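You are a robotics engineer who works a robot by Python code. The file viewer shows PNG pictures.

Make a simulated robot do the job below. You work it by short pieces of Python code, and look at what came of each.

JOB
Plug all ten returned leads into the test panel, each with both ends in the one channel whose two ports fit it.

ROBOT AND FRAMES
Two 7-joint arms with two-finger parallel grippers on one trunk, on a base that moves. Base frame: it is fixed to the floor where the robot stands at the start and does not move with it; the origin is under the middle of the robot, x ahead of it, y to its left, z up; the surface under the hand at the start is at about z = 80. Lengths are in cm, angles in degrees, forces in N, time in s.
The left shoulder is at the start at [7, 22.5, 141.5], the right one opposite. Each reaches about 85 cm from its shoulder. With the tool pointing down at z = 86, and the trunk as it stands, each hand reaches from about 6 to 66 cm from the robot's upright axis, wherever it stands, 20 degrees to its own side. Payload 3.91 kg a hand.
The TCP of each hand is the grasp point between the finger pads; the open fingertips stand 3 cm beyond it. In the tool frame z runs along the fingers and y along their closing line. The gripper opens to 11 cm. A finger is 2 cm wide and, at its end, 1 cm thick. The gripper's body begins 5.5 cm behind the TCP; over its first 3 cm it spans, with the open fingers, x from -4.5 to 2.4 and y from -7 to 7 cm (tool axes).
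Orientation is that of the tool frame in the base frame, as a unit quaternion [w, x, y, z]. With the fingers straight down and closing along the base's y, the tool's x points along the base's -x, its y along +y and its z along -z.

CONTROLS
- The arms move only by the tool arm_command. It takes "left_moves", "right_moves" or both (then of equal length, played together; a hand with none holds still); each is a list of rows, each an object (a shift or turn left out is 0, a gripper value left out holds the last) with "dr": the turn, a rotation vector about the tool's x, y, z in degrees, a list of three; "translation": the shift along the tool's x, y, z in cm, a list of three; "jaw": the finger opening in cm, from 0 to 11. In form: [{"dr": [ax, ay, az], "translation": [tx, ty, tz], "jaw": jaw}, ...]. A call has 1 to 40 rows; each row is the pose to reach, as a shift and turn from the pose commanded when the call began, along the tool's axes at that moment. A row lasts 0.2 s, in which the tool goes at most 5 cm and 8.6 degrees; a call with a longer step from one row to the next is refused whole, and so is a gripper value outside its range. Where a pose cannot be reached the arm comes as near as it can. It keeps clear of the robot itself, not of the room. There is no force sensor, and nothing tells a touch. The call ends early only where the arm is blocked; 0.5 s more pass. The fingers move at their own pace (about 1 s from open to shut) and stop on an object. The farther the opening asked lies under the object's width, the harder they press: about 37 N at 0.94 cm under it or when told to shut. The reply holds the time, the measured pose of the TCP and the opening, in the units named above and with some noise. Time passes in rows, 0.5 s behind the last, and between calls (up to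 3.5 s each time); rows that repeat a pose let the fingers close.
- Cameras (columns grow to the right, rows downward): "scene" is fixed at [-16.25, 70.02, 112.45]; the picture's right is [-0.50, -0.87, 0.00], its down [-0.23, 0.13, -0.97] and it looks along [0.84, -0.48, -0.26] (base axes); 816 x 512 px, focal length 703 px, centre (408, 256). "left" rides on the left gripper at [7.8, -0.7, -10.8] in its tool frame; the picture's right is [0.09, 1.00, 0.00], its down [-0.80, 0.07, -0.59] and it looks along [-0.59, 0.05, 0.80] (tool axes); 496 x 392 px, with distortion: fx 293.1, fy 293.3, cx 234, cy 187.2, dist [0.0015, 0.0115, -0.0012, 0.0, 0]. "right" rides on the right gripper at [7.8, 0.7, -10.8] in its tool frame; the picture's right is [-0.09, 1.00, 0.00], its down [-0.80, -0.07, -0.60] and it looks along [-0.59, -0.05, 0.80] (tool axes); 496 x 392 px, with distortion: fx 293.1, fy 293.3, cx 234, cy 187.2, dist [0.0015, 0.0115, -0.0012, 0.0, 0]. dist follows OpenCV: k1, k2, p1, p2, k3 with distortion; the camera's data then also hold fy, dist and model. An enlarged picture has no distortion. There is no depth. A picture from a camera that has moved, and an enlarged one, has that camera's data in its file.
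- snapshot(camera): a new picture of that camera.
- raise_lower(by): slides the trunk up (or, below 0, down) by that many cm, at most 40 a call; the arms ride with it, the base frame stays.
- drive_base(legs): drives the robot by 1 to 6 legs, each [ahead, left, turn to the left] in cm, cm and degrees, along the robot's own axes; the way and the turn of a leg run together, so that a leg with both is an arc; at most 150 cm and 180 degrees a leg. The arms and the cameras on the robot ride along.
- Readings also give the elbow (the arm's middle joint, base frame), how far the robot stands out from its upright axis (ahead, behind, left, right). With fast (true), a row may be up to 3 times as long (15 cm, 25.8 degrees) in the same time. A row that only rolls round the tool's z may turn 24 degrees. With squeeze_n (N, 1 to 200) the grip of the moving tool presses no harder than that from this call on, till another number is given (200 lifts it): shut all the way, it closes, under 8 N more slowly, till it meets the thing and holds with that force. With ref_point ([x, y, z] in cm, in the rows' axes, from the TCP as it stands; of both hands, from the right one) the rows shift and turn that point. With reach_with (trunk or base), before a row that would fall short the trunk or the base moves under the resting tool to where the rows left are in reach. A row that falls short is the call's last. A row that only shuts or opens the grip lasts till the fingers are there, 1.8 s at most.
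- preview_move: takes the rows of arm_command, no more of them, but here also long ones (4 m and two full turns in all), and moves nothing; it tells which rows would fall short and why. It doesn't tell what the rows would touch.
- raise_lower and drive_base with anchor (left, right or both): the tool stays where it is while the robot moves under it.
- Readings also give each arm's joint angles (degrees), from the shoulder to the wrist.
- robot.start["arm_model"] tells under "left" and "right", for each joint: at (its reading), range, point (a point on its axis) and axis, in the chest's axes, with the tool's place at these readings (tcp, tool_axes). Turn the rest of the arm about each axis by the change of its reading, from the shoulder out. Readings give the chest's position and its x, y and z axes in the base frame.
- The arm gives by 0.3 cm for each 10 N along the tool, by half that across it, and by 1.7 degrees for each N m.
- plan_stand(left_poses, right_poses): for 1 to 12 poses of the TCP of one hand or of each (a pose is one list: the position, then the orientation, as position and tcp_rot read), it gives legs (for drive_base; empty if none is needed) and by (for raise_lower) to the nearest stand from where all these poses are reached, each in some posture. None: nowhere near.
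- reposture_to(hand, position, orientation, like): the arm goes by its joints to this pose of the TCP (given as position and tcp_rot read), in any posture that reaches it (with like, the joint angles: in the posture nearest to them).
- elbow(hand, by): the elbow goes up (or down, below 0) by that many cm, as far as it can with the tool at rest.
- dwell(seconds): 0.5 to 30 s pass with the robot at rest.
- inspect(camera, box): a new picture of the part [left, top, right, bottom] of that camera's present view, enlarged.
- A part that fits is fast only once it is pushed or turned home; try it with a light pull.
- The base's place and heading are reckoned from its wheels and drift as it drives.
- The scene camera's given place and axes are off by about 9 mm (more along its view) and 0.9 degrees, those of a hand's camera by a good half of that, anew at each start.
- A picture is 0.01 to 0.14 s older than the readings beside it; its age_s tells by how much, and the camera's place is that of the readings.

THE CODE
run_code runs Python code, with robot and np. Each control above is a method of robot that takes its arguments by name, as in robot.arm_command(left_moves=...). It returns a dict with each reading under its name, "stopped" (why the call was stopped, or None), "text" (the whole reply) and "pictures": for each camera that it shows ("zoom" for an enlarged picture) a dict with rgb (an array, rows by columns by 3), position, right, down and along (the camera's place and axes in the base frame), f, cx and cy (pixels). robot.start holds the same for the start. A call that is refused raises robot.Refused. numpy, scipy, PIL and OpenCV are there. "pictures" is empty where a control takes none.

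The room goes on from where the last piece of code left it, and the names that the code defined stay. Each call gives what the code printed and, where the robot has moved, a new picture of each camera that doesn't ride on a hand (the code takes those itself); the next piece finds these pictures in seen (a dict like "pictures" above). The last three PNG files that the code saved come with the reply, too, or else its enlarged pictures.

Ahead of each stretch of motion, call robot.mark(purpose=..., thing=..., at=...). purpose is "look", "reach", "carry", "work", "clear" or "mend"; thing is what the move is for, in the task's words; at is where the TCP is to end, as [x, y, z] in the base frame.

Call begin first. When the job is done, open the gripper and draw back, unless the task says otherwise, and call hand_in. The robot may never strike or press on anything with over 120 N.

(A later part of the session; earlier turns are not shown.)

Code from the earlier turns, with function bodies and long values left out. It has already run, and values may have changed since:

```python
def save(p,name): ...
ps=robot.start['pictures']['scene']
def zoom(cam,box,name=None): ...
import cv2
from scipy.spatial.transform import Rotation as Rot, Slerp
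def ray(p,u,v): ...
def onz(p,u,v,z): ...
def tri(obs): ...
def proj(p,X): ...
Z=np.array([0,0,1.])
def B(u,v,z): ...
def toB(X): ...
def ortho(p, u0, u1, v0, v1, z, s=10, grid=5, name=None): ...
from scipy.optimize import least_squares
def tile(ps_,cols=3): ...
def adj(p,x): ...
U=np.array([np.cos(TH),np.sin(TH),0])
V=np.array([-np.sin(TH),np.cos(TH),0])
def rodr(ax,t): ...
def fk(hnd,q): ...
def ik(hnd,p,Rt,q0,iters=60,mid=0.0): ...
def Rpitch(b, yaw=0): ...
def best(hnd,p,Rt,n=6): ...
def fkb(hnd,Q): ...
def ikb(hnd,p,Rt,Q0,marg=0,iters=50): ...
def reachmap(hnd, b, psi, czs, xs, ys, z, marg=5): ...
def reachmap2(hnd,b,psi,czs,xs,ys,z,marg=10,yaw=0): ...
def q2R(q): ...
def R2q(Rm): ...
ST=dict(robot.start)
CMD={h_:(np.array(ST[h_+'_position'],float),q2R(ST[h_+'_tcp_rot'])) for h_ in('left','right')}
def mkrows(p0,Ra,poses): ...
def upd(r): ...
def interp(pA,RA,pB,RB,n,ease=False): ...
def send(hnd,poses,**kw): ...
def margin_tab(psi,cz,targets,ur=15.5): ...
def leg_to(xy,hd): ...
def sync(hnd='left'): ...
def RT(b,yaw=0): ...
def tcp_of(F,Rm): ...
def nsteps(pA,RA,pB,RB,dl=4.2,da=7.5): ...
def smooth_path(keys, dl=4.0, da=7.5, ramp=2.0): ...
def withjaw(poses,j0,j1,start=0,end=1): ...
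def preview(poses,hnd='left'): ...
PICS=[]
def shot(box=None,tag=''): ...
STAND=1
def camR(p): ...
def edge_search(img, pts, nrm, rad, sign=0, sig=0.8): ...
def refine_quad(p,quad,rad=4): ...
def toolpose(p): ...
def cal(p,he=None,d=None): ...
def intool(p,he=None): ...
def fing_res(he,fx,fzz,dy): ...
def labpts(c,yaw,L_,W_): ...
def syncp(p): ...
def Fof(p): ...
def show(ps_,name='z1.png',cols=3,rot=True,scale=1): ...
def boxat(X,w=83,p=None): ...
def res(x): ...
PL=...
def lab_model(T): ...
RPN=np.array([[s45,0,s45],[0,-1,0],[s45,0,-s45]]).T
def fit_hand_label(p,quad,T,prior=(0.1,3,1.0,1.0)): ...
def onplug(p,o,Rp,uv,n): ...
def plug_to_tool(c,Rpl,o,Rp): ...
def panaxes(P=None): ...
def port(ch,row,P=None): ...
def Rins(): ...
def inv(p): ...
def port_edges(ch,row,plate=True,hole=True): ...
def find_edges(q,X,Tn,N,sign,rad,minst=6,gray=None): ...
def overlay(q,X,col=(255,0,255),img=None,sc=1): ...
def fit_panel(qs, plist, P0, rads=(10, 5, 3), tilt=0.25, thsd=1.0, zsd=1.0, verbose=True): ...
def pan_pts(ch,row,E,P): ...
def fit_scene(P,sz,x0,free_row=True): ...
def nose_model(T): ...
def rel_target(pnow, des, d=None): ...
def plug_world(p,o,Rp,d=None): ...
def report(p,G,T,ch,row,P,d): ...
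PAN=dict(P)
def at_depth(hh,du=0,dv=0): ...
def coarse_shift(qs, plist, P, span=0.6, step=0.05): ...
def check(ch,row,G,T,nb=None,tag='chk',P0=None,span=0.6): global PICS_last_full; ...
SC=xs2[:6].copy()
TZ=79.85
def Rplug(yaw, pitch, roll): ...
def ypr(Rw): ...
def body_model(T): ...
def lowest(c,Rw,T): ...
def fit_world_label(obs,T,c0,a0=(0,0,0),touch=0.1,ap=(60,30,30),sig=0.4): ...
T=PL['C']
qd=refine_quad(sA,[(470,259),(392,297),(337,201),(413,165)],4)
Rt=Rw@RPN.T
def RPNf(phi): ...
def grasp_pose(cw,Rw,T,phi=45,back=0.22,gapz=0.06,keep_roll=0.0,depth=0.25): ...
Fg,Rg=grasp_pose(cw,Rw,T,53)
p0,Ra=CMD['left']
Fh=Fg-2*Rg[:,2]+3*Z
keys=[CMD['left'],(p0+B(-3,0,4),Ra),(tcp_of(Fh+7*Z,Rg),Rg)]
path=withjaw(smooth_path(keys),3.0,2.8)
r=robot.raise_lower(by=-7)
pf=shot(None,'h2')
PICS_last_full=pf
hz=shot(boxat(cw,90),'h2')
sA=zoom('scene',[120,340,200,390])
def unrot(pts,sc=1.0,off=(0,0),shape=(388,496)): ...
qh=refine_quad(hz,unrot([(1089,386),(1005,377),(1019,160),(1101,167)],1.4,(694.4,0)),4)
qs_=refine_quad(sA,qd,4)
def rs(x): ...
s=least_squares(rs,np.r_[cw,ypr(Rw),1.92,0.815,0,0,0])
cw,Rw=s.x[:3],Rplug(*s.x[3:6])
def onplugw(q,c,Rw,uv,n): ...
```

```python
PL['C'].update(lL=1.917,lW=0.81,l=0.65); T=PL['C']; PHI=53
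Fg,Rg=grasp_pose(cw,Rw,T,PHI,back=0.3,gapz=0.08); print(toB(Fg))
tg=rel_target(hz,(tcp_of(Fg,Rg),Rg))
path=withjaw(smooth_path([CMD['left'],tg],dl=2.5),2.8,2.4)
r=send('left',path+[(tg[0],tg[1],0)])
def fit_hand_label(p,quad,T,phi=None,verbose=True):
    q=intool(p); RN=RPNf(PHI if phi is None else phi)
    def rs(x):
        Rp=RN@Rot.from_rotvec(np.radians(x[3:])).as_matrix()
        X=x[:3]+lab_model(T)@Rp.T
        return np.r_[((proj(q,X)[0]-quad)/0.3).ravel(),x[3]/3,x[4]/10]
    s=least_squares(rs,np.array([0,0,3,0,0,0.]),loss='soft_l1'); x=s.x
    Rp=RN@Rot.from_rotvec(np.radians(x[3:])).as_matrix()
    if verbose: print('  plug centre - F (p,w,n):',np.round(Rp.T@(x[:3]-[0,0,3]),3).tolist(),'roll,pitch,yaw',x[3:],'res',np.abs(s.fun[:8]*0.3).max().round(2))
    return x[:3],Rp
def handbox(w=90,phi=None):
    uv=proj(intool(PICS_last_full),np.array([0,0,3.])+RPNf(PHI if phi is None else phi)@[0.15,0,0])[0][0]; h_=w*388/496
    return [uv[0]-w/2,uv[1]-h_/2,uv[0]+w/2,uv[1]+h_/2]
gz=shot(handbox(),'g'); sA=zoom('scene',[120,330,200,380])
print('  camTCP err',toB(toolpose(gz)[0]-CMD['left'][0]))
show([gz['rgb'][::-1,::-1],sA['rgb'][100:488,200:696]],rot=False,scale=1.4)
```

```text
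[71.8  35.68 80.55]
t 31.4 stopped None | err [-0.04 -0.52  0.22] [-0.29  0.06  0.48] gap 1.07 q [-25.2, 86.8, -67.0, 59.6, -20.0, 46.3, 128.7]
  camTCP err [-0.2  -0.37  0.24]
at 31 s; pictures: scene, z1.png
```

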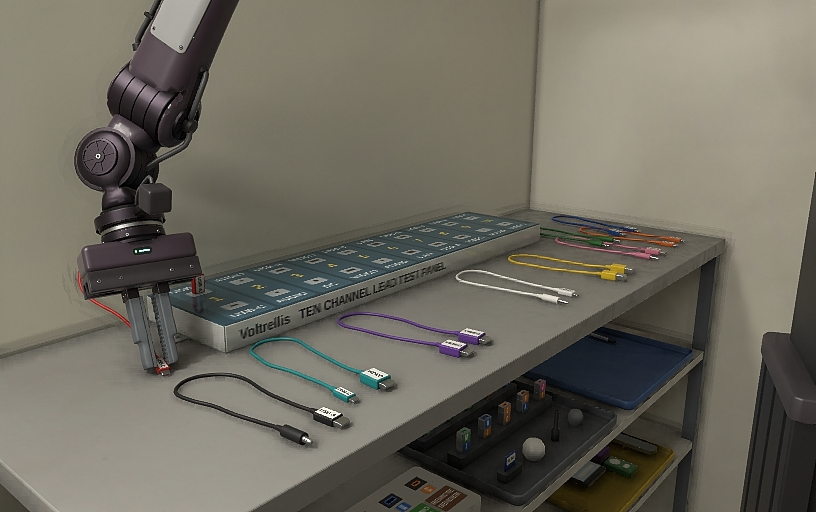

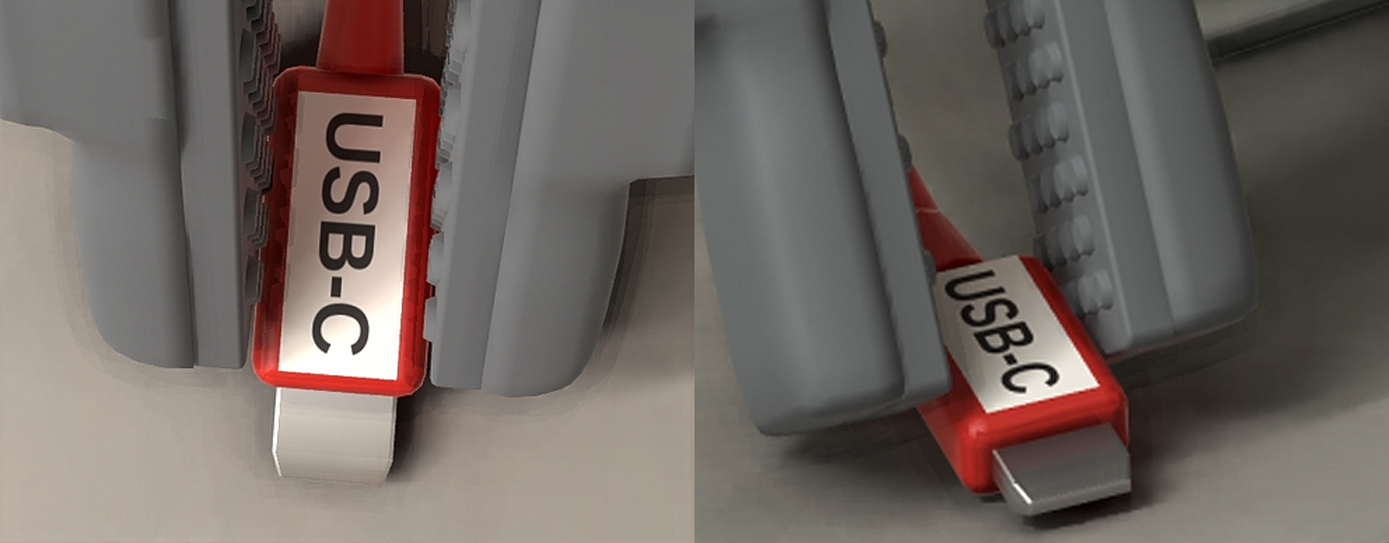

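```python
qg=refine_quad(gz,unrot([(397,380),(277,372),(297,91),(416,99)],1.4),3)
G=fit_hand_label(gz,qg,T)
def squared(G):
    # keep the pitch only: the pads set roll and yaw
    o,Rp=G; p_=Rp[:,0].copy(); p_[1]=0; p_/=np.linalg.norm(p_); w_=np.array([0,-1.,0]); return o,np.array([p_,w_,np.cross(p_,w_)]).T
BIAS=B(-0.15,-0.3,0.22)   # camera-derived pose minus the chain of commands
def carry_path(ch,row,G,T,via=[],hh=0.7,lift=3.5):
    p0,Ra=CMD['left']
    hov=plug_to_tool(port(ch,row)+Z*(T['L']/2+T['l']+hh),Rins(),*G); hov=(hov[0]-BIAS,hov[1])
    sl=Slerp([0,1],Rot.from_matrix([Ra,hov[1]]))
    keys=[(p0,Ra),(p0+lift*Z,sl(0.05).as_matrix())]
    for X,s_ in via:
        Rm=sl(s_).as_matrix(); keys.append((tcp_of(X,Rm),Rm))
    keys+=[(hov[0]+2.0*Z,hov[1]),hov]
    return smooth_path(keys)
G=squared(G)
path=carry_path(1,0,G,T,via=[(B(72.5,30,88),0.55)]); print(len(path),preview(path))
robot.mark(purpose='carry',thing='red lead, USB-C plug to channel 1',at=list(path[-1][0]-1.4*Z))
r=send('left',path)
ii,P,d,qq,G2=check(1,0,G,T,nb=[2,3])
s1=zoom('scene',[200,275,280,325])
show([overlay(q,np.concatenate([pan_pts(ch,0,port_edges(ch,0),P)[0] for ch in(1,2,3)]))[::-1,::-1] for q in qq]+[PICS_last_full['rgb'][::-1,::-1],s1['rgb'][50:438,150:646]],rot=False)
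```

```text
plug centre - F (p,w,n): [-0.122, -0.01, -0.116] roll,pitch,yaw [ 0.15 -1.69  0.43] res 0.06
14 every row is in reach
t 34.6 stopped None | err [ 0.12 -0.32  0.34] [ 0.   -0.16  0.57] gap 1.07 q [-23.2, 82.6, -87.2, 100.2, 70.0, -57.8, 118.2]
  camTCP err [-0.25 -0.18  0.19] [ 0.04 -0.04  0.57]
  panel {'th': 19.887, 'u0': 74.855, 'v0': 24.374, 'z': 83.266, 'pitch': 6.455, 'row': 7.249} tilt [ 0.18 -0.06] n 141 med 0.66 [(1, 0, 60), (2, 0, 48), (2, 0, 10), (3, 0, 7)]
  plug centre - F (p,w,n): [-0.114, -0.003, -0.13] roll,pitch,yaw [ 0.65 -1.78 -0.2 ] res 0.05
  tip - port (u,v,z): -0.162 0.194 0.653  turn about u,v,z [0.41 0.01 0.08]
at 35 s; pictures: scene, z1.png
```

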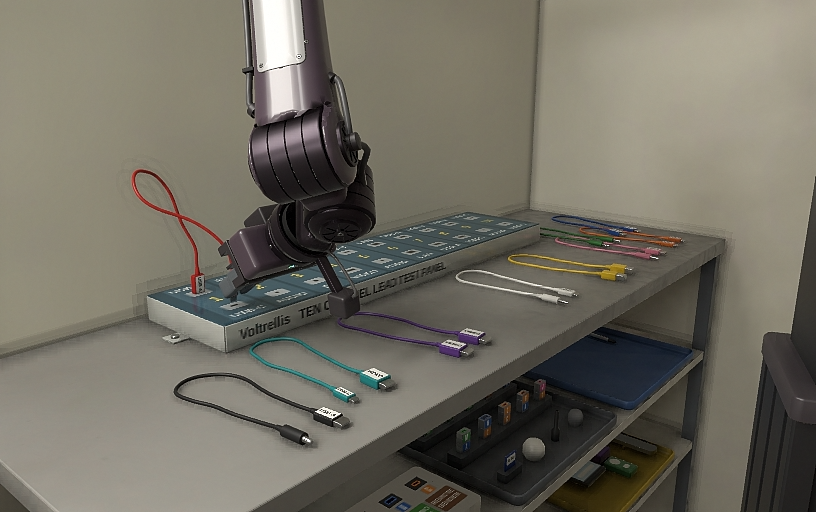

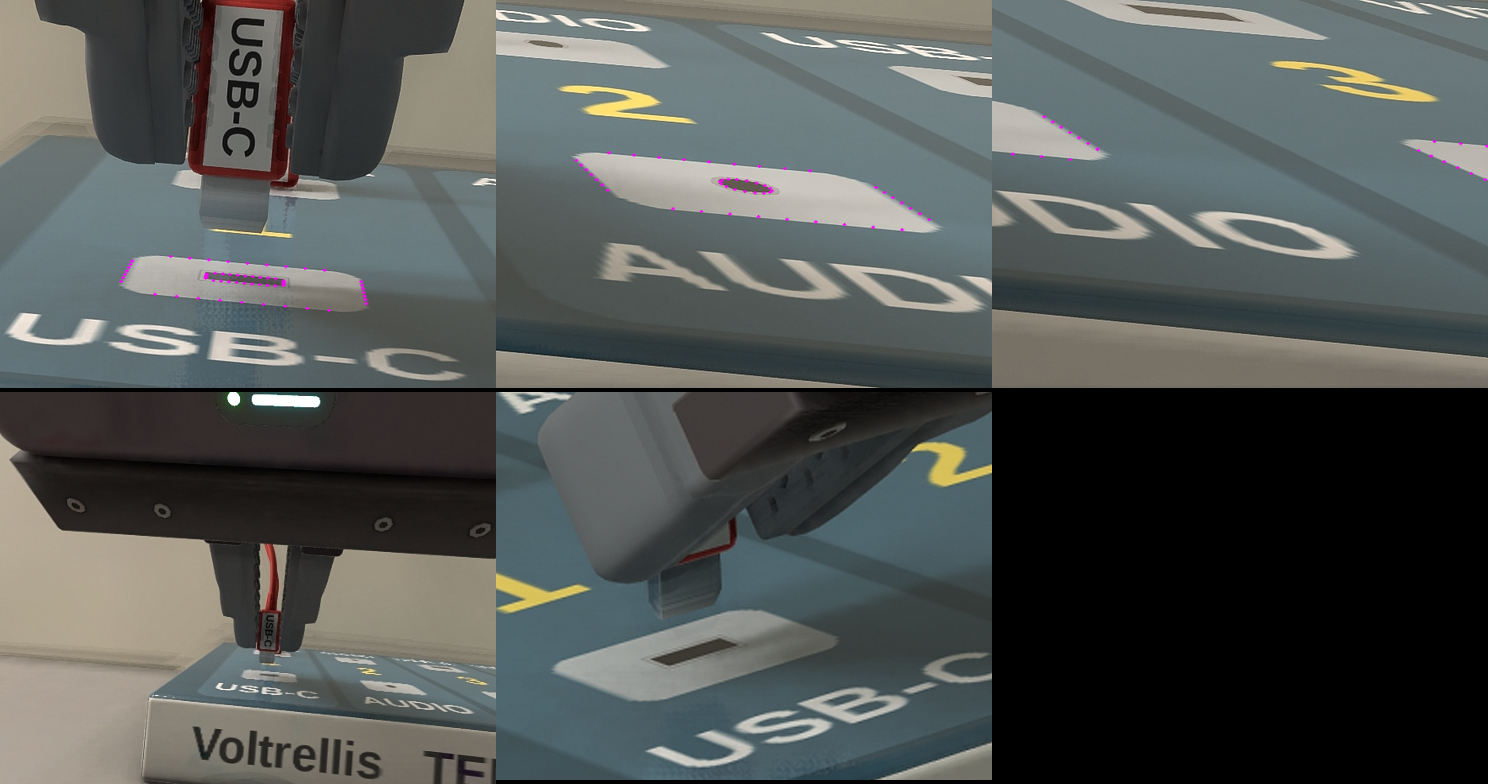

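```python
def panframe(P):
    Uu,Vv=panaxes(P); return port(1,0,P),np.array([Uu,Vv,Z]).T
PSC=dict(PAN)
def scene_cal(p,P):
    q=adj(p,SC); o0,A0=panframe(PSC); o1,A1=panframe(P); Rr=A1@A0.T
    q['position']=o1+Rr@(q['position']-o0)
    for k in('right','down','along'): q[k]=Rr@q[k]
    return q
DONE={(1,1)}
def scene_box(X,P,w=70):
    uv=proj(scene_cal(ps,P),X)[0][0]; h_=w*512/816; return [uv[0]-w/2,uv[1]-h_/2,uv[0]+w/2,uv[1]+h_/2]
def panel_shots(ch,row,tag='chk'):
    global PICS_last_full
    pf=shot(None,tag); PICS_last_full=pf; q=cal(pf); pl_=[];ii=[]
    for c_ in sorted(range(max(1,ch-2),min(10,ch+2)+1),key=lambda c_:abs(c_-ch)):
        for r_ in(row,1-row):
            uv,dd=proj(q,port(c_,r_)); uv=uv[0]
            if dd[0]>4 and 8<uv[0]<488 and 5<uv[1]<215:
                pl_.append((c_,r_)); ii.append(shot(boxat(port(c_,r_),float(np.clip(1500/dd[0],83,140))),tag))
    return pf,pl_,ii
def fit_panel2(qs,plist,P0,rads=(9,5,3),tilt=0.25,thsd=0.4,zsd=1.0,skip=()):
    P0=dict(P0); x=np.zeros(6); cen=port(*plist[0],P0)
    def mk(x):
        P=dict(P0); P['th']+=x[3]; P['z']+=x[2]; Uu,Vv=panaxes(P); c=cen+x[0]*U+x[1]*V
        P['u0']=c@Uu-plist[0][1]*P['row']; P['v0']=c@Vv+(plist[0][0]-1)*P['pitch']
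        d=np.r_[0,0,0,x[4]*U+x[5]*V]
        return P,[adj(q,d) for q in qs],d
    for rad in rads:
        P,qq,d=mk(x); C=[]
        for i,(q,(ch,row)) in enumerate(zip(qq,plist)):
            E=port_edges(ch,row,hole=(ch,row) not in DONE and (ch,row) not in skip); X,Tn,N=pan_pts(ch,row,E,P)
            if (ch,row) in DONE or (ch,row) in skip:
                m=~((E[:,2]!=0)&(np.abs(E[:,1])<1.0)&(E[:,0]>0)); E=E[m]; X=X[m];Tn=Tn[m];N=N[m]
            e_,n2,ok=find_edges(q,X,Tn,N,E[:,4],max(2,rad*q['f']/1600),minst=4)
            if ok.sum()>5: C.append((i,ch,row,E[ok],e_[ok],n2[ok]))
        def rs(x):
            P,qq,d=mk(x); r=[((proj(qq[i],pan_pts(ch,row,E,P)[0])[0]-e_)*n2).sum(1)/0.8 for i,ch,row,E,e_,n2 in C]
            return np.concatenate(r+[np.repeat(x[4:6]/tilt,4),np.repeat(x[3]/thsd,4),np.repeat(x[2]/zsd,4)])
        s=least_squares(rs,x,loss='cauchy',f_scale=1.5 if rad<6 else 4); x=s.x
    P,qq,d=mk(x)
    print('  panel',{k:round(float(P[k]),2) for k in('th','u0','v0','z')},'tilt',x[4:6],'med',np.median(np.abs(s.fun)).round(2),[(ch,row,len(E)) for i,ch,row,E,e_,n2 in C])
    return P,d,qq
def locate_panel(ch,row,span=0.6,skip=()):
    pf,pl_,ii=panel_shots(ch,row); qs=[cal(p_) for p_ in ii]
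    print('  camTCP err',toB(toolpose(pf)[0]-CMD['left'][0]),np.degrees(Rot.from_matrix(toolpose(pf)[1]@CMD['left'][1].T).as_rotvec()))
    P,d,qq=fit_panel2(qs,pl_,coarse_shift(qs[:3],pl_[:3],PAN,span),skip=skip)
    return pf,P,d,qq,pl_
pf,P,d,qq,pl_=locate_panel(1,0)
gz=shot(handbox(),'g'); G2=fit_hand_label(gz,refine_quad(gz,proj(intool(gz),G[0]+lab_model(T)@G[1].T)[0],5),T)
c,Rw=report(gz,G2,T,1,0,P,d)
s1=zoom('scene',scene_box(port(1,0,P)+0.6*Z,P)); q=scene_cal(s1,P)
im=overlay(q,c+nose_model(T)@Rw.T); im=overlay(q,pan_pts(1,0,port_edges(1,0),P)[0],img=im,col=(0,255,0))
im2=overlay(adj(cal(gz),d),c+nose_model(T)@Rw.T)[::-1,::-1]
show([im[150:380,250:560],im2[158:388,100:410]],rot=False,scale=2.3)
```

```text
camTCP err [-0.26 -0.2   0.21] [0.   0.01 0.56]
  panel {'th': 20.25, 'u0': 75.04, 'v0': 23.88, 'z': 83.34} tilt [ 0.06 -0.18] med 0.64 [(1, 0, 60), (1, 1, 19), (2, 0, 48), (2, 1, 48), (3, 1, 60)]
  plug centre - F (p,w,n): [-0.117, -0.004, -0.122] roll,pitch,yaw [ 0.41 -1.4  -0.24] res 0.08
  tip - port (u,v,z): -0.195 0.182 0.627  turn about u,v,z [ 0.31 -0.46 -0.06]
at 35 s; pictures: z1.png
```

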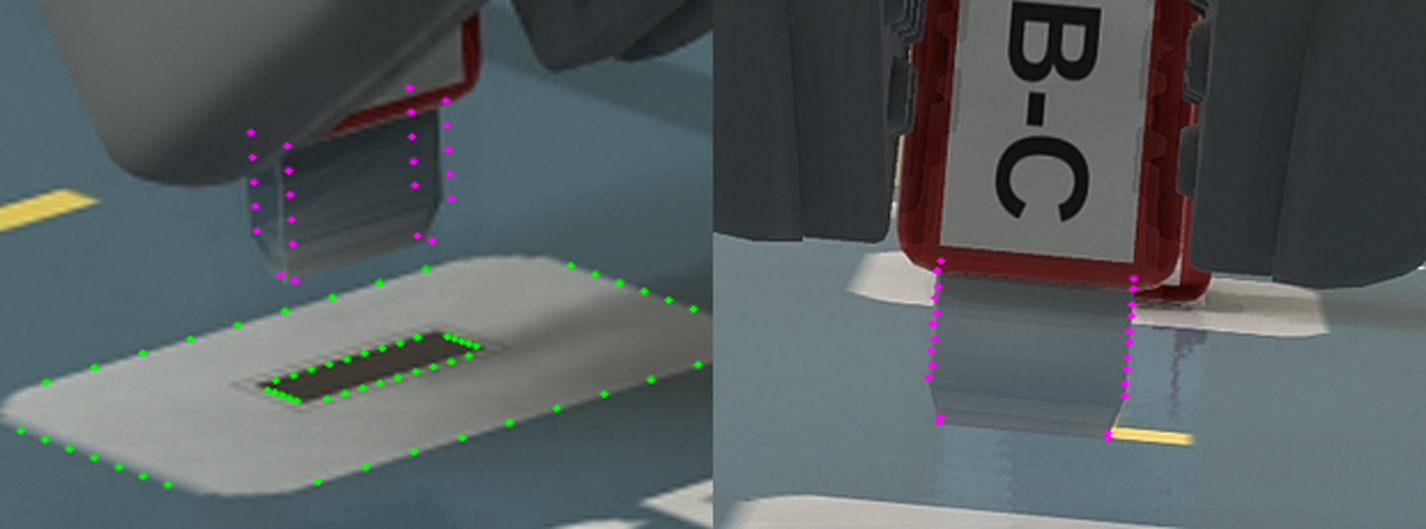

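```python
DU=0.05
def aim(pic,ch,row,G,T,P,d,hh,du=0,dv=0):
    Uu,Vv=panaxes(P); Ri=np.array([-Z,-Vv,-Uu]).T
    return rel_target(pic,plug_to_tool(port(ch,row,P)+(du-DU)*Uu+dv*Vv+Z*(T['L']/2+T['l']+hh),Ri,*G),d)
G=squared(G2); PAN=dict(P)
tg=aim(gz,1,0,G,T,P,d,0.22); print(toB(tg[0]-CMD['left'][0]))
r=send('left',[tg])
def look_port(ch,row,G,T,pic=True,span=0.6,seated=False):
    pf,P,d,qq,pl_=locate_panel(ch,row,span,skip=[(ch,row)] if seated else ())
    gz=shot(handbox(),'g'); G2=fit_hand_label(gz,refine_quad(gz,proj(intool(gz),G[0]+lab_model(T)@G[1].T)[0],5),T)
    c,Rw=report(gz,G2,T,ch,row,P,d)
    if pic:
        s1=zoom('scene',scene_box(port(ch,row,P)+0.4*Z,P)); q=scene_cal(s1,P)
        z_=shot(boxat(port(ch,row,P)+0.6*Z,83)); q2=adj(cal(z_),d)
        X=pan_pts(ch,row,port_edges(ch,row),P)[0]
        im=overlay(q,c+DU*U+nose_model(T)@Rw.T,sc=2); im=overlay(q,X,img=im,col=(0,255,0),sc=2)
        im2=overlay(q2,c+nose_model(T)@Rw.T,sc=2); im2=overlay(q2,X,img=im2,col=(0,255,0),sc=2)[::-1,::-1]
        show([im[300:720,560:1080],im2[200:620,236:756]],rot=False)
    return gz,P,d,G2
gz,P,d,G2=look_port(1,0,G,T)
```

```text
[ 0.17 -0.16 -0.39]
t 35.3 stopped None | err [ 0.04 -0.44  0.26] [-0.09  0.36  0.44] gap 1.07 q [-23.0, 83.1, -86.8, 100.1, 67.5, -56.9, 119.9]
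  camTCP err [-0.18 -0.32  0.28] [-0.06  0.32  0.4 ]
  panel {'th': 20.43, 'u0': 75.13, 'v0': 23.61, 'z': 83.36} tilt [ 0.16 -0.15] med 0.53 [(1, 0, 60), (2, 0, 48), (2, 1, 48), (3, 1, 60)]
  plug centre - F (p,w,n): [-0.116, -0.005, -0.127] roll,pitch,yaw [ 0.26 -1.63 -0.24] res 0.04
  tip - port (u,v,z): -0.015 -0.073 0.244  turn about u,v,z [ 0.4   0.59 -0.58]
at 35 s; pictures: scene, z1.png
```

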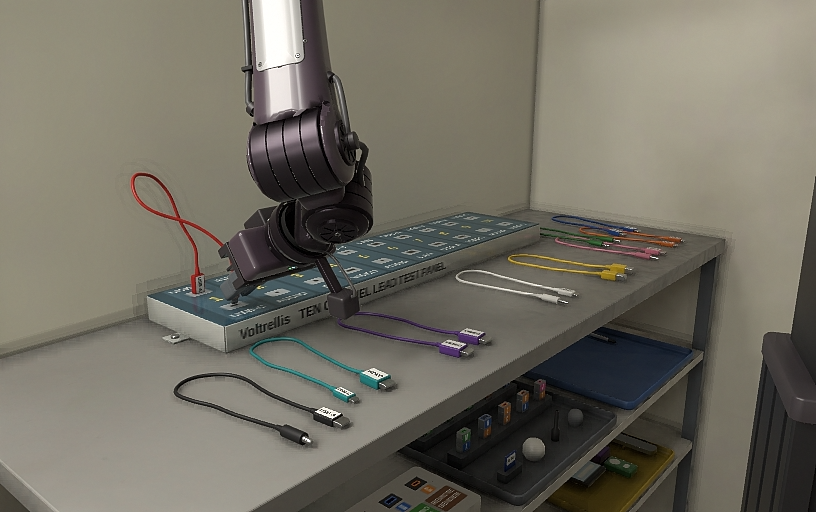

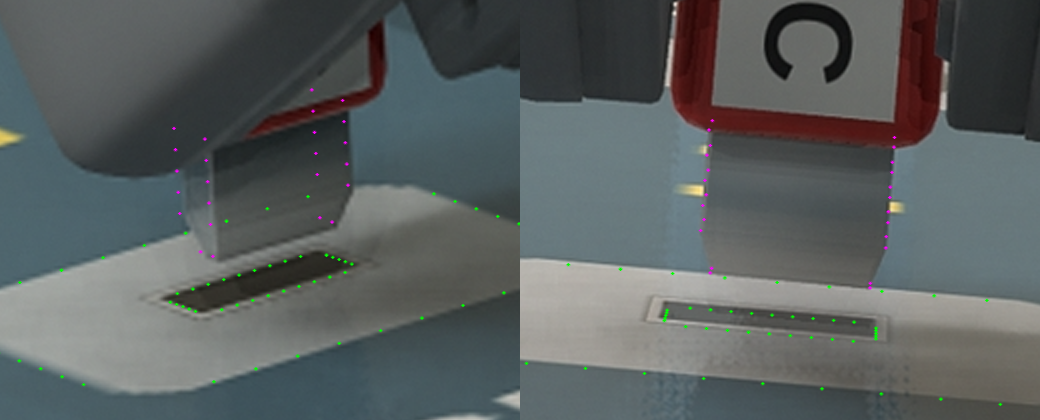

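```python
DU=0.025; G=squared(G2); PAN=dict(P)
def lag():
    p_=shot(None,'lag'); return 0.5*(toB(toolpose(p_)[0]-CMD['left'][0])+toB(np.array(ST['left_position'])-CMD['left'][0]))
def insert(gz,ch,row,G,T,P,d,h0,over=0.85,pull=0.15,what='',gain=0.8):
    l0=lag(); p0,Ra=CMD['left']
    full=aim(gz,ch,row,G,T,P,d,h0); dl=(full[0]-p0); dl[2]=0
    def at(hh):
        t_=aim(gz,ch,row,G,T,P,d,hh); return t_[0]-(1-gain)*dl,t_[1]
    stage=[at(min(h0,0.15)),at(-0.1),at(-0.45)]; home=[at(-T['l']-0.2),at(-T['l']-over),at(-T['l']-over)]; back=[at(-T['l']-0.2),at(-T['l']+pull)]
    robot.mark(purpose='work',thing=what,at=list(at(-T['l'])[0]))
    send('left',stage); l1=lag(); print('  lag change',l1-l0)
    if l1[2]-l0[2]>0.3: print('NOT ENTERED'); return False,l0
    send('left',home); l2=lag(); print('  lag change',l2-l0)
    s_a=zoom('scene',scene_box(port(ch,row,P)+1.0*Z,P,80)); h_a=shot(boxat(port(ch,row,P)+0.9*Z,100,PICS[-1]))
    send('left',back); l3=lag(); print('  lag change',l3-l0)
    s_b=zoom('scene',scene_box(port(ch,row,P)+1.0*Z,P,80)); h_b=shot(boxat(port(ch,row,P)+0.9*Z,100,PICS[-1]))
    show([h_a['rgb'][::-1,::-1][:,60:436],h_b['rgb'][::-1,::-1][:,60:436],s_a['rgb'][62:450,220:596],s_b['rgb'][62:450,220:596]],cols=4,rot=False)
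    return True,l0
ok,l0=insert(gz,1,0,G,T,P,d,0.244,what='red lead, USB-C plug pressed into channel 1')
gz,P2,d2,G2=look_port(1,0,G,T,pic=False,seated=True)
```

```text
t 36.4 stopped None | err [ 0.16 -0.43  0.48] [ 0.1  -0.18  0.52] gap 1.07 q [-22.8, 81.1, -86.5, 98.2, 68.6, -57.8, 118.9]
  lag change [ 0.06 -0.07  0.24]
t 37.2 stopped None | err [-0.02 -0.39  1.05] [ 0.59 -1.19  0.7 ] gap 1.07 q [-22.5, 79.5, -86.3, 96.1, 68.7, -58.1, 118.6]
  lag change [-0.05  0.02  0.81]
t 37.8 stopped None | err [-0.02 -0.32  0.18] [-0.06  0.41  0.38] gap 1.07 q [-22.9, 81.2, -86.3, 98.2, 67.5, -57.6, 119.6]
  lag change [-0.1   0.08 -0.04]
  camTCP err [-0.37 -0.29  0.28] [0.02 0.27 0.56]
  panel {'th': 20.36, 'u0': 74.96, 'v0': 23.69, 'z': 83.5} tilt [ 0.11 -0.12] med 0.51 [(1, 0, 15), (2, 0, 48), (2, 1, 48), (3, 1, 60)]
  plug centre - F (p,w,n): [-0.117, -0.004, -0.122] roll,pitch,yaw [ 0.53 -1.58 -0.2 ] res 0.06
  tip - port (u,v,z): -0.056 0.036 -0.644  turn about u,v,z [ 0.22 -0.11 -0.3 ]
at 38 s; pictures: scene, z1.png
```

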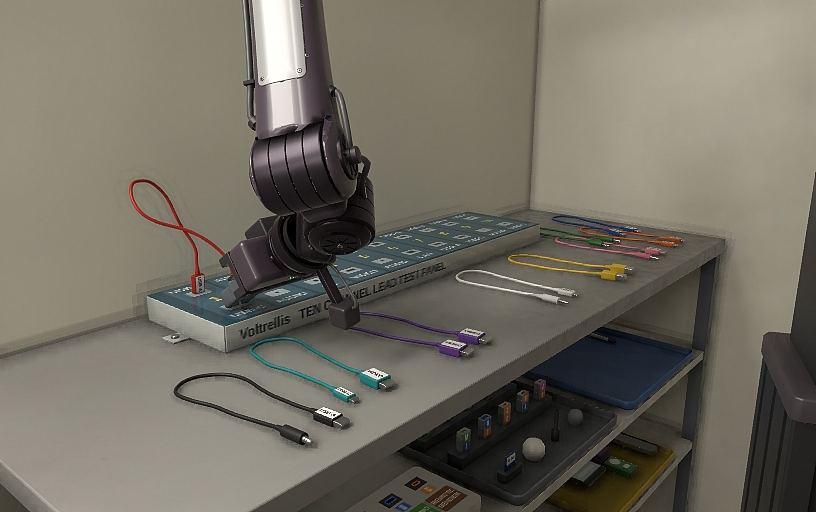

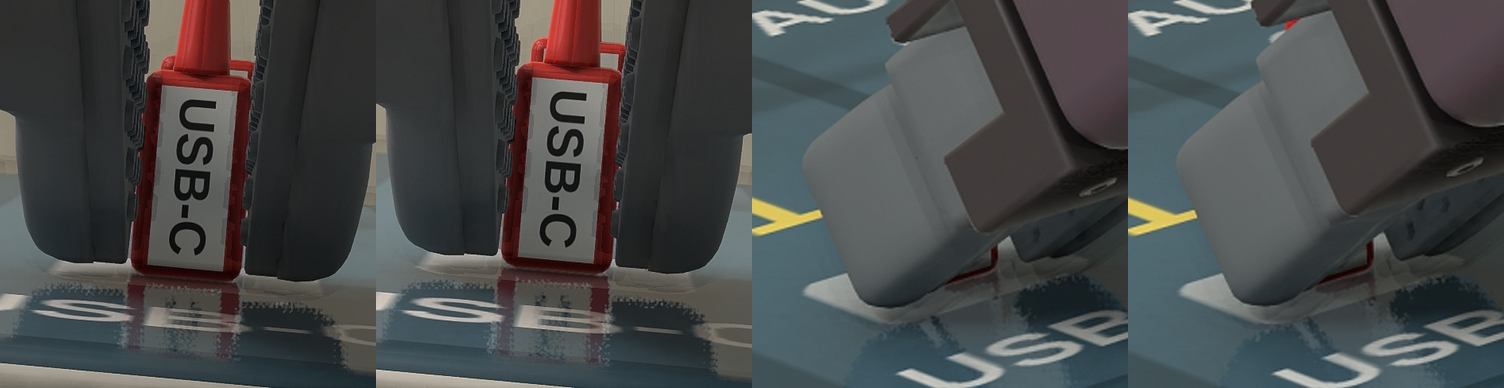

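```python
DONE|={(1,0)}
print([toB(onz(adj(ps,SC),u_,v_,80.3)) for u_,v_ in((596,242),(607,238),(616,232),(630,229))])
def release(what,jaw,then=None,jaw2=None,back=(-3.5,0,4.0),purpose='reach',thing='',at=None):
    p0,Ra=CMD['left']; p0=p0-0.12*Z
    robot.mark(purpose='clear',thing=what,at=list(p0+B(*back)))
    send('left',[(p0,Ra,jaw)])
    keys=[CMD['left'],(p0+B(*back),Ra)]+(then or [])
    path=withjaw(smooth_path(keys),jaw,jaw2 or jaw,0.3,1)
    if then: robot.mark(purpose=purpose,thing=thing,at=list(at if at is not None else keys[-1][0]))
    return send('left',path)
PHI=45; Rt=RT(-45)
dv=-33.0
Fh=B(62.5,-45.5-dv,88.5)
Rm=RT(10)
print(preview(smooth_path([CMD['left'],(CMD['left'][0]+B(-3.5,0,4),CMD['left'][1]),(tcp_of(B(64,8,91),Rm),Rm),(tcp_of(Fh,Rt),Rt)])))
r=release('red lead, USB-C plug',2.6,[(tcp_of(B(64,8,91),Rm),Rm),(tcp_of(Fh,Rt),Rt)],2.4,thing='green lead, first AUDIO plug',at=tcp_of(B(62.5,-45.5,80.6),Rt))
print(ST['left_elbow'],toB(ST['left_elbow']))
pf=shot(None,'h'); PICS_last_full=pf; show([pf])
```

```text
[array([ 61.66, -43.26,  80.3 ]), array([ 61.5 , -47.34,  80.3 ]), array([ 62.31, -52.89,  80.3 ]), array([ 61.36, -57.03,  80.3 ])]
every row is in reach
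t 38.7 stopped None | err [-0.01 -0.43  0.35] [-0.29 -0.04  0.49] gap 2.58 q [-22.9, 80.7, -86.2, 97.7, 68.0, -57.4, 119.5]
t 42.8 stopped None | err [ 0.29 -0.54  0.27] [-0.18  0.13  0.38] gap 2.38 q [57.6, 58.9, -87.1, 57.8, -82.4, 39.5, 147.3]
[60.86, 28.92, 125.31] [ 67.08   6.36 125.31]
at 43 s; pictures: scene, z1.png
```

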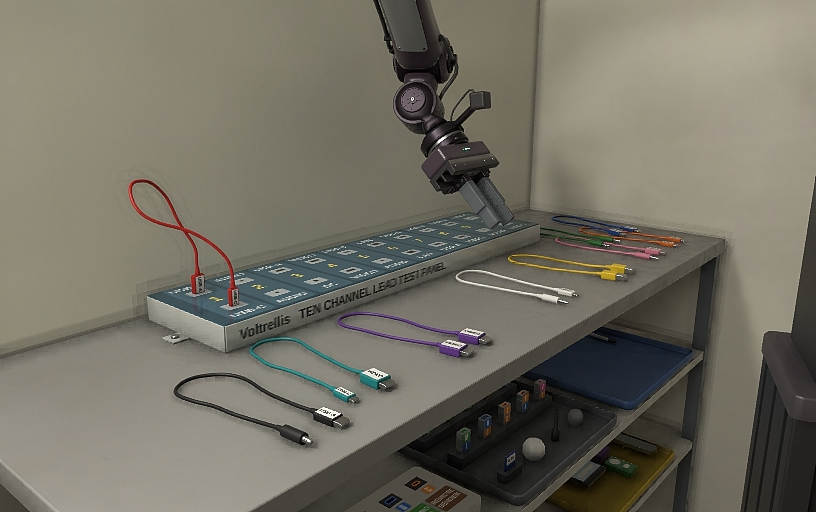

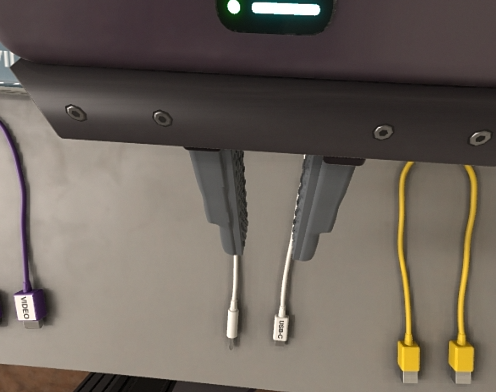

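```python
def rbox(cx,cy,w=83):
    # box around a point given in the upright (turned) full picture
    u_,v_=495-cx,391-cy; h_=w*388/496
    u_=np.clip(u_,w/2,496-w/2); v_=np.clip(v_,h_/2,392-h_/2); return [u_-w/2,v_-h_/2,u_+w/2,v_+h_/2]
dz=[shot(rbox(257,325),'dim'),shot(rbox(435,358),'dim'),shot(rbox(30,305),'dim')]
show(dz,'z2.png')
def drive_v(dv,du=0,dh=0):
    global STAND
    x_,y_,h_=ST['robot x, y, heading']; leg=leg_to(np.array([x_,y_])+B(du,dv,0)[:2],h_+dh)
    p_=shot(None,'pre'); pt,Rt_=toolpose(p_); p0,Ra=CMD['left']; rel=(Rt_.T@(p0-pt),Rt_.T@Ra)
    r=robot.drive_base(legs=[leg]); upd(r); STAND+=1
    p_=shot(None,'post'); pt,Rt_=toolpose(p_); CMD['left']=(pt+Rt_@rel[0],Rt_@rel[1])
    print('drive',np.round(leg,1),'t',r['t'],'stopped',r['stopped'],'robot',toB(r['chest position']),r['robot x, y, heading'],'F',toB(Fof(p_)),'q',r['left_joint angles'])
    return p_
pf=drive_v(-33); PICS_last_full=pf
show([pf],scale=2)
```

```text
drive [ 30.3 -13.1   0. ] t 45.7 stopped None robot [ 15.05 -25.85 134.71] [22.72, -18.89, -46.8] F [ 61.87 -46.25  88.7 ] q [57.5, 59.1, -87.0, 58.1, -82.3, 39.3, 147.5]
at 46 s; pictures: scene, z2.png, z1.png
```

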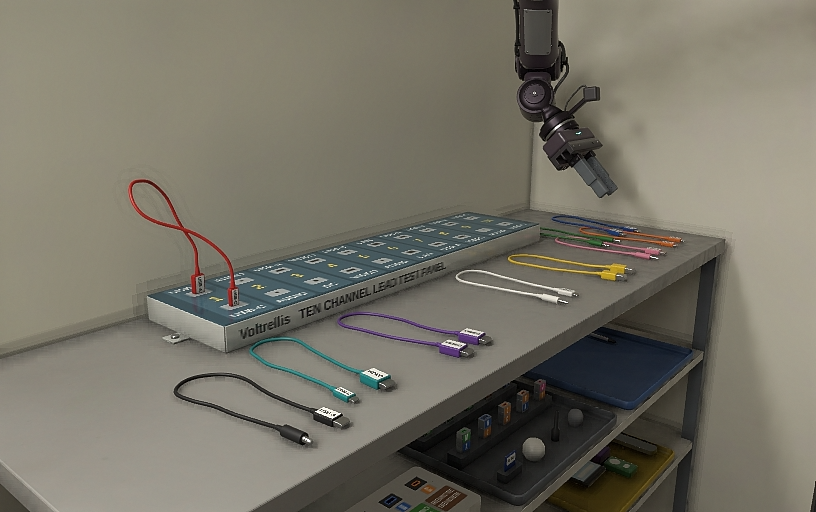

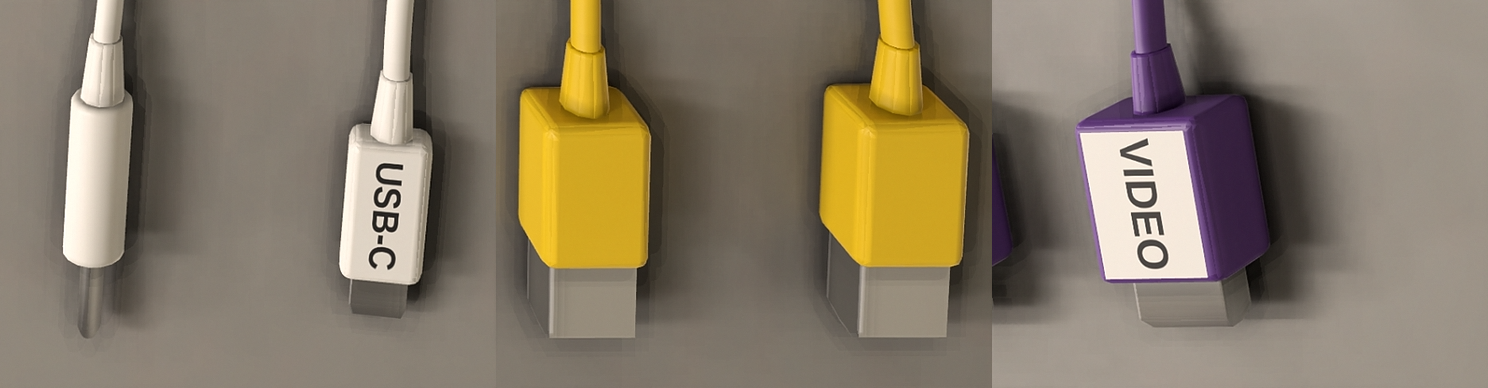

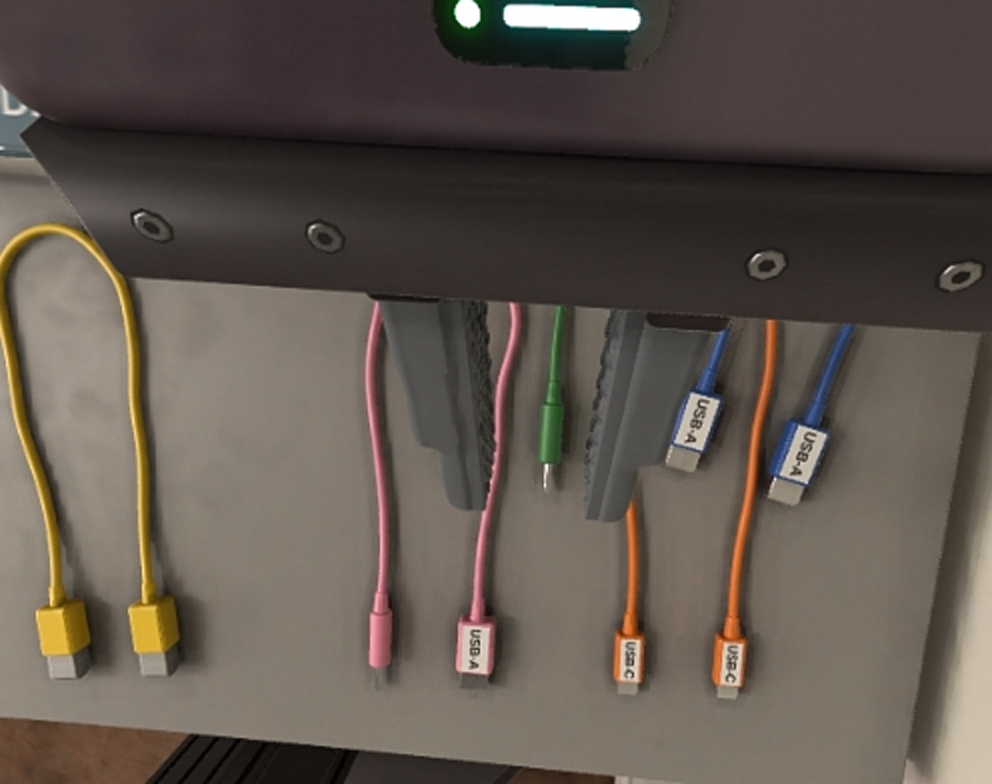

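```python
hz=[shot(rbox(275,215),'h'),shot(rbox(375,222),'h'),shot(rbox(215,325),'h'),shot(rbox(340,330),'h')]
show(hz,cols=2,scale=1.4)
```

```text
at 46 s; pictures: z1.png
```

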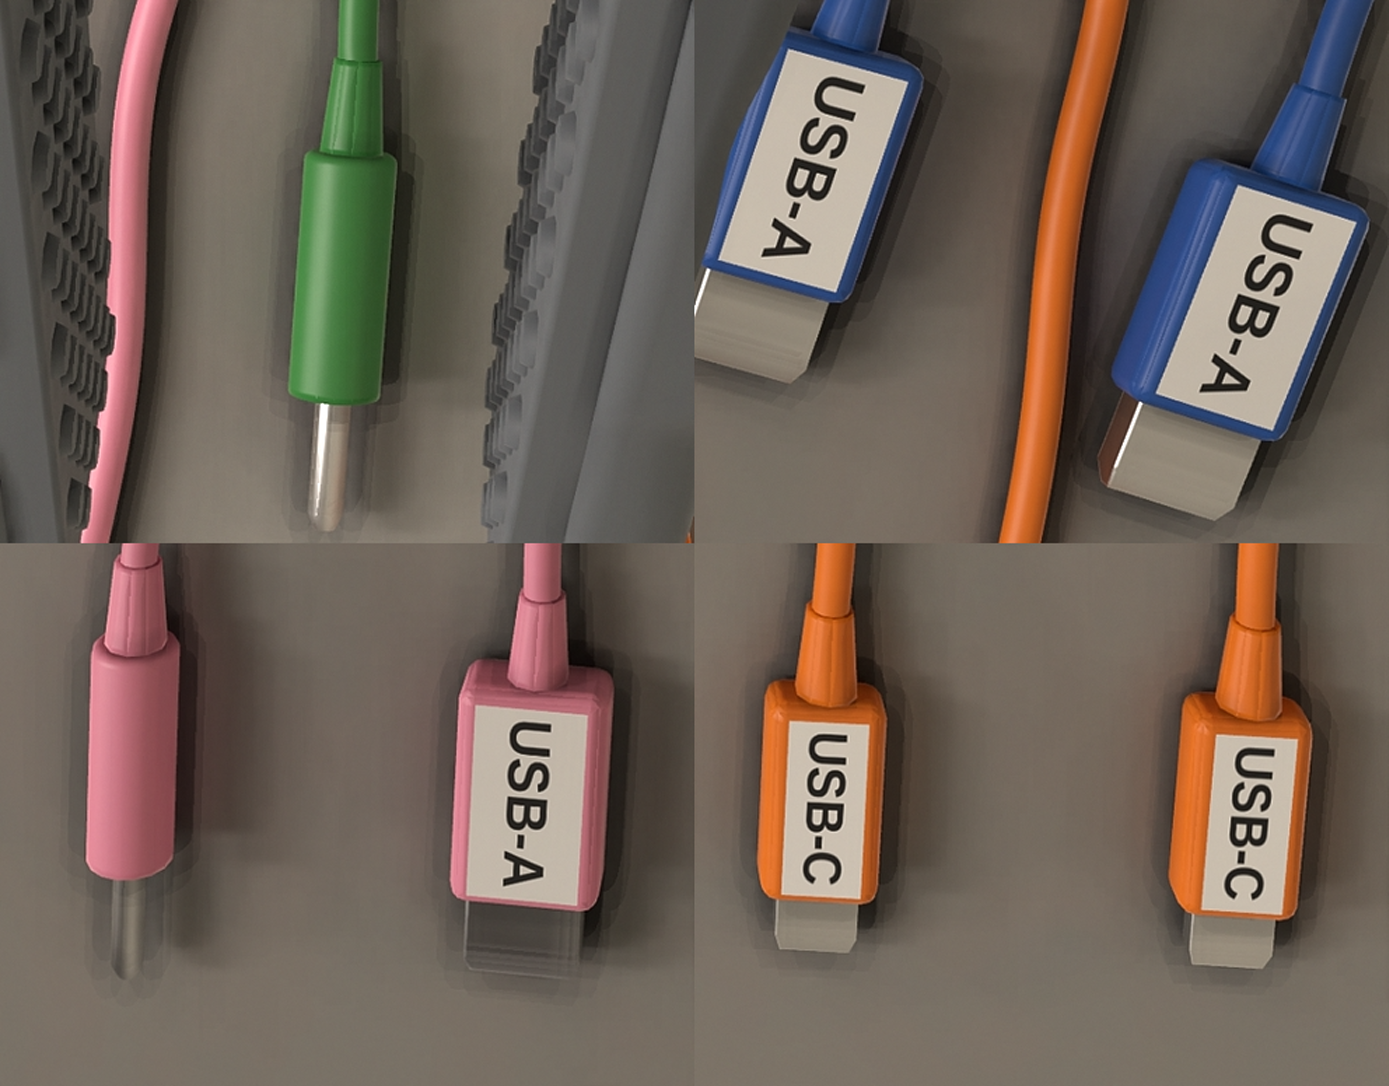

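```python
from scipy.spatial import ConvexHull
PL['U']=dict(L=2.6,W=0.9,H=0.9,l=1.3,w=0.35,h=0.35,round=True,rho=0.07)
PL['D']=dict(L=2.6,W=1.1,H=1.1,l=0.95,w=0.55,h=0.55,round=True,rho=0.07)
PL['L']=dict(L=2.0,W=1.4,H=1.3,l=1.3,w=1.17,h=0.8,rho=0.15)
_k=np.arange(60)+0.5; _SP=np.c_[np.sqrt(1-(1-2*_k/60)**2)*np.cos(2.39996*_k),np.sqrt(1-(1-2*_k/60)**2)*np.sin(2.39996*_k),1-2*_k/60]; _SP=np.r_[_SP,np.eye(3),-np.eye(3)]
_an=np.arange(32)*np.pi/16
def body_cloud(T):
    rho=T.get('rho',0.15)
    if T.get('round'):
        return np.array([[s*(T['L']/2-rho+rho*np.sin(b_)),(T['W']/2-rho+rho*np.cos(b_))*np.cos(a_),(T['W']/2-rho+rho*np.cos(b_))*np.sin(a_)] for s in(-1,1) for b_ in np.linspace(0,np.pi/2,4) for a_ in _an])
    C=np.array([[a_*(T['L']/2-rho),b_*(T['W']/2-rho),c_*(T['H']/2-rho)] for a_ in(-1,1) for b_ in(-1,1) for c_ in(-1,1)])
    return (C[:,None]+rho*_SP).reshape(-1,3)
def nose_cloud(T):
    a_=T['L']/2; b_=a_+T['l']
    if T.get('round'):
        r_=T['w']/2; prof=[(a_,r_)]+[(b_-r_+r_*np.sin(t),r_*np.cos(t)) for t in np.linspace(0,np.pi/2*0.98,5)]
        return np.array([[p_,rr*np.cos(t),rr*np.sin(t)] for p_,rr in prof for t in _an])
    w_,h_=T['w']/2,T['h']/2; c_=T.get('ch',0.2); cw_=T.get('cw',0.06); chh=T.get('chh',0.6*h_)
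    return np.array([[p_,s*ww,t*hh] for p_,ww,hh in((a_,w_,h_),(b_-c_,w_,h_),(b_,w_-cw_,h_-chh)) for s in(-1,1) for t in(-1,1)])
def outline(q,c,Rw,cloud,step=5):
    uv=proj(q,c+cloud@Rw.T)[0]; hv=ConvexHull(uv).vertices; nx=np.roll(hv,-1)
    ln=np.linalg.norm(uv[nx]-uv[hv],axis=1); cs=np.r_[0,np.cumsum(ln)]; s=np.arange(0,cs[-1],step); i=np.searchsorted(cs,s,'right')-1; t=(s-cs[i])/ln[i]
    tt=(uv[nx]-uv[hv])[i]/ln[i][:,None]; n2=np.c_[tt[:,1],-tt[:,0]]; P2=uv[hv][i]*(1-t[:,None])+uv[nx][i]*t[:,None]
    n2*=np.sign(((P2-uv[hv].mean(0))*n2).sum(1))[:,None]
    return hv[i],nx[i],t,P2,n2
COL=dict(red=(200,30,30),green=(50,120,45),black=None,purple=(110,50,150),white=None,yellow=(200,160,20),blue=(35,70,150),teal=(30,150,145),pink=(205,115,135),orange=(215,110,35))
def chan(q,col):
    im=q['rgb'].astype(float)
    if col=='white': return im.mean(2)
    if col=='black': return 255-im.mean(2)*2
    k=np.array(COL[col],float); k-=k.mean(); k/=np.linalg.norm(k)
    return 150*(im@k)/(im.mean(2)+60)
def inpoly(P2,poly,m=0): 
    poly=poly.astype(np.float32); return np.array([cv2.pointPolygonTest(poly,(float(a_),float(b_)),True)>-m for a_,b_ in P2])
def hull2(q,c,Rw,cloud): uv=proj(q,c+cloud@Rw.T)[0]; return uv[ConvexHull(uv).vertices]
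def relief(T): return np.array([[p_,r_*np.cos(t),r_*np.sin(t)] for p_,r_ in((-T['L']/2,0.32),(-T['L']/2-1.0,0.26)) for t in _an[::2]])
def fit_outline(qs,col,mk,x0,prior,rads=(10,5,3),nose=True,sides=True,minst=3,wts=None):
    x=np.array(x0,float); chs=[chan(q,col) for q in qs]; ims=[q['rgb'].astype(float) for q in qs]
    for it,rad in enumerate(rads):
        c,Rw,T=mk(x); C=[]
        for j,q in enumerate(qs):
            Hh,Ww=q['rgb'].shape[:2]; bc=body_cloud(T)
            for part,cloud in(('b',bc),('n',nose_cloud(T))):
                if part=='n' and (not nose or (it==0 and len(rads)>2)): continue
                a_,b_,t,P2,n2=outline(q,c,Rw,cloud); Xl=cloud[a_]*(1-t[:,None])+cloud[b_]*t[:,None]
                ok=(P2[:,0]>rad)&(P2[:,0]<Ww-rad-1)&(P2[:,1]>rad)&(P2[:,1]<Hh-rad-1)
                if part=='b':
                    ok&=~inpoly(P2,hull2(q,c,Rw,relief(T)),3)
                    if not sides: ok&=(np.abs(Xl[:,0])>T['L']/2-0.2)|(Xl[:,0]>T['L']/2-0.4)
                    off,st=edge_search(chs[j],P2,n2,rad,-1)
                else:
                    ok&=~inpoly(P2,hull2(q,c,Rw,bc),4)&(Xl[:,0]>T['L']/2+0.05)
                    off,st=edge_search(ims[j],P2,n2,min(rad,4),0)
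                ok&=(st>minst)&(np.abs(off)<(rad if part=='b' else min(rad,4))-0.6)
                if ok.any(): C.append((j,part,a_[ok],b_[ok],t[ok],(P2+off[:,None]*n2)[ok],n2[ok]))
        def rs(x):
            c,Rw,T=mk(x); cl={'b':body_cloud(T),'n':nose_cloud(T)}; r=[]
            for j,part,a_,b_,t,e_,n2 in C:
                Xl=cl[part][a_]*(1-t[:,None])+cl[part][b_]*t[:,None]
                r.append(((proj(qs[j],c+Xl@Rw.T)[0]-e_)*n2).sum(1)/0.8*(1 if wts is None else wts[j]))
            pr=np.ravel(prior(x)); return np.concatenate(r+[np.repeat(pr/2,4)])
        s=least_squares(rs,x,loss='soft_l1' if it<len(rads)-1 else 'cauchy',f_scale=1.5); x=s.x
    try: sd=np.sqrt(np.diag(np.linalg.inv(s.jac.T@s.jac)))
    except Exception: sd=x*0
    return x,sd,[(j,part,len(t)) for j,part,a_,b_,t,e_,n2 in C],np.median(np.abs(s.fun))
def draw_plug(q,c,Rw,T,sc=1,img=None):
    for cloud,colr in((body_cloud(T),(255,255,0)),(nose_cloud(T),(255,0,255))):
        a_,b_,t,P2,n2=outline(q,c,Rw,cloud,9); Xl=cloud[a_]*(1-t[:,None])+cloud[b_]*t[:,None]
        img=overlay(q,c+Xl@Rw.T,colr,img,sc)
    return img
def flat_label(p,pts,T,sc,off):
    qd=refine_quad(p,unrot(pts,sc,off),4); q=cal(p); c0_=onz(q,*qd.mean(0),TZ+T['H'])
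    s=least_squares(lambda x:((proj(q,x[:3]+lab_model(T)@Rplug(x[3],0,0).T)[0]-qd)/0.4).ravel(),np.r_[c0_-T['H']/2*Z,0])
    print('  label',toB(s.x[:3]),'yaw',s.x[3].round(1),'table z',round(s.x[2]-T['H']/2,3),'res',np.abs(s.fun).max().round(1)); return s.x
bl1=flat_label(hz[1],[(836,292),(718,257),(788,49),(909,83)],PL['A'],1.4,(694.4,0))
bl2=flat_label(hz[1],[(1270,429),(1162,397),(1239,187),(1353,222)],PL['A'],1.4,(694.4,0))
pk=flat_label(hz[2],[(577,906),(469,900),(476,705),(587,714)],PL['A'],1.4,(0,543.2))
or1=flat_label(hz[3],[(858,898),(781,893),(790,721),(868,726)],PL['C'],1.4,(694.4,543.2))
or2=flat_label(hz[3],[(1281,915),(1202,909),(1216,735),(1297,739)],PL['C'],1.4,(694.4,543.2))
```

```text
label [ 62.63 -52.16  80.41] yaw -11.5 table z 80.009 res 1.2
  label [ 61.68 -56.37  80.46] yaw -12.9 table z 80.056 res 1.1
  label [ 52.07 -44.    80.45] yaw 0.7 table z 80.051 res 1.2
  label [ 52.13 -50.62  80.24] yaw 3.2 table z 79.913 res 0.3
  label [ 52.44 -54.84  80.25] yaw 2.6 table z 79.918 res 0.3
at 46 s; pictures: none, as the robot has not moved
```

```python
TZ=80.0
def pick_init(p,tip,rear,T,sc,off=(0,0)):
    q=cal(p); a_=onz(q,*unrot([tip],sc,off)[0],TZ+T['H']/2); b_=onz(q,*unrot([rear],sc,off)[0],TZ+T['H']/2)
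    dd=a_-b_; return (a_+b_)/2,np.degrees(np.arctan2(-dd@V,-dd@U))
def dims_fit(p,col,T0,front,rear,sc,off=(0,0),tz=None):
    c0_,y0=pick_init(p,front,rear,T0,sc,off); tz=TZ if tz is None else tz
    def mk(x):
        T=dict(T0,L=x[3],W=x[4],l=x[5],w=x[6])
        if T0.get('round'): T['H']=x[4]
        else: T['H']=x[7];T['h']=x[8]
        return np.r_[x[:2],tz+T['H']/2],Rplug(x[2],0,0),T
    x0=np.r_[c0_[:2],y0,T0['L'],T0['W'],T0['l'],T0['w'],T0['H'],T0['h']]
    x,sd,n,m=fit_outline([cal(p)],col,mk,x0,lambda x:(x[3:]-x0[3:])/0.15,rads=(14,8,4,3))
    c,Rw,T=mk(x); print(col,toB(c),'yaw',x[2].round(1),'L,W,l,w,H,h',np.round(x[3:],3).tolist(),n,round(m,2)); return c,Rw,T
cg,Rg_,Tg=dims_fit(hz[0],'green',PL['U'],(333,403),(350,153),1.4)
cp_,Rp_,Tp=dims_fit(hz[2],'pink',PL['U'],(129,872),(135,640),1.4,(0,543.2))
show([draw_plug(cal(hz[0]),cg,Rg_,Tg),draw_plug(cal(hz[2]),cp_,Rp_,Tp)],scale=1.4)
```

```text
green [ 61.63 -46.48  80.44] yaw 1.1 L,W,l,w,H,h [2.398, 0.877, 1.357, 0.282, 0.9, 0.35] [(0, 'b', 84), (0, 'n', 36)] 0.44
pink [ 51.99 -39.8   80.46] yaw -0.1 L,W,l,w,H,h [2.401, 0.929, 1.359, 0.263, 0.9, 0.35] [(0, 'b', 81), (0, 'n', 27)] 0.46
at 46 s; pictures: z1.png
```

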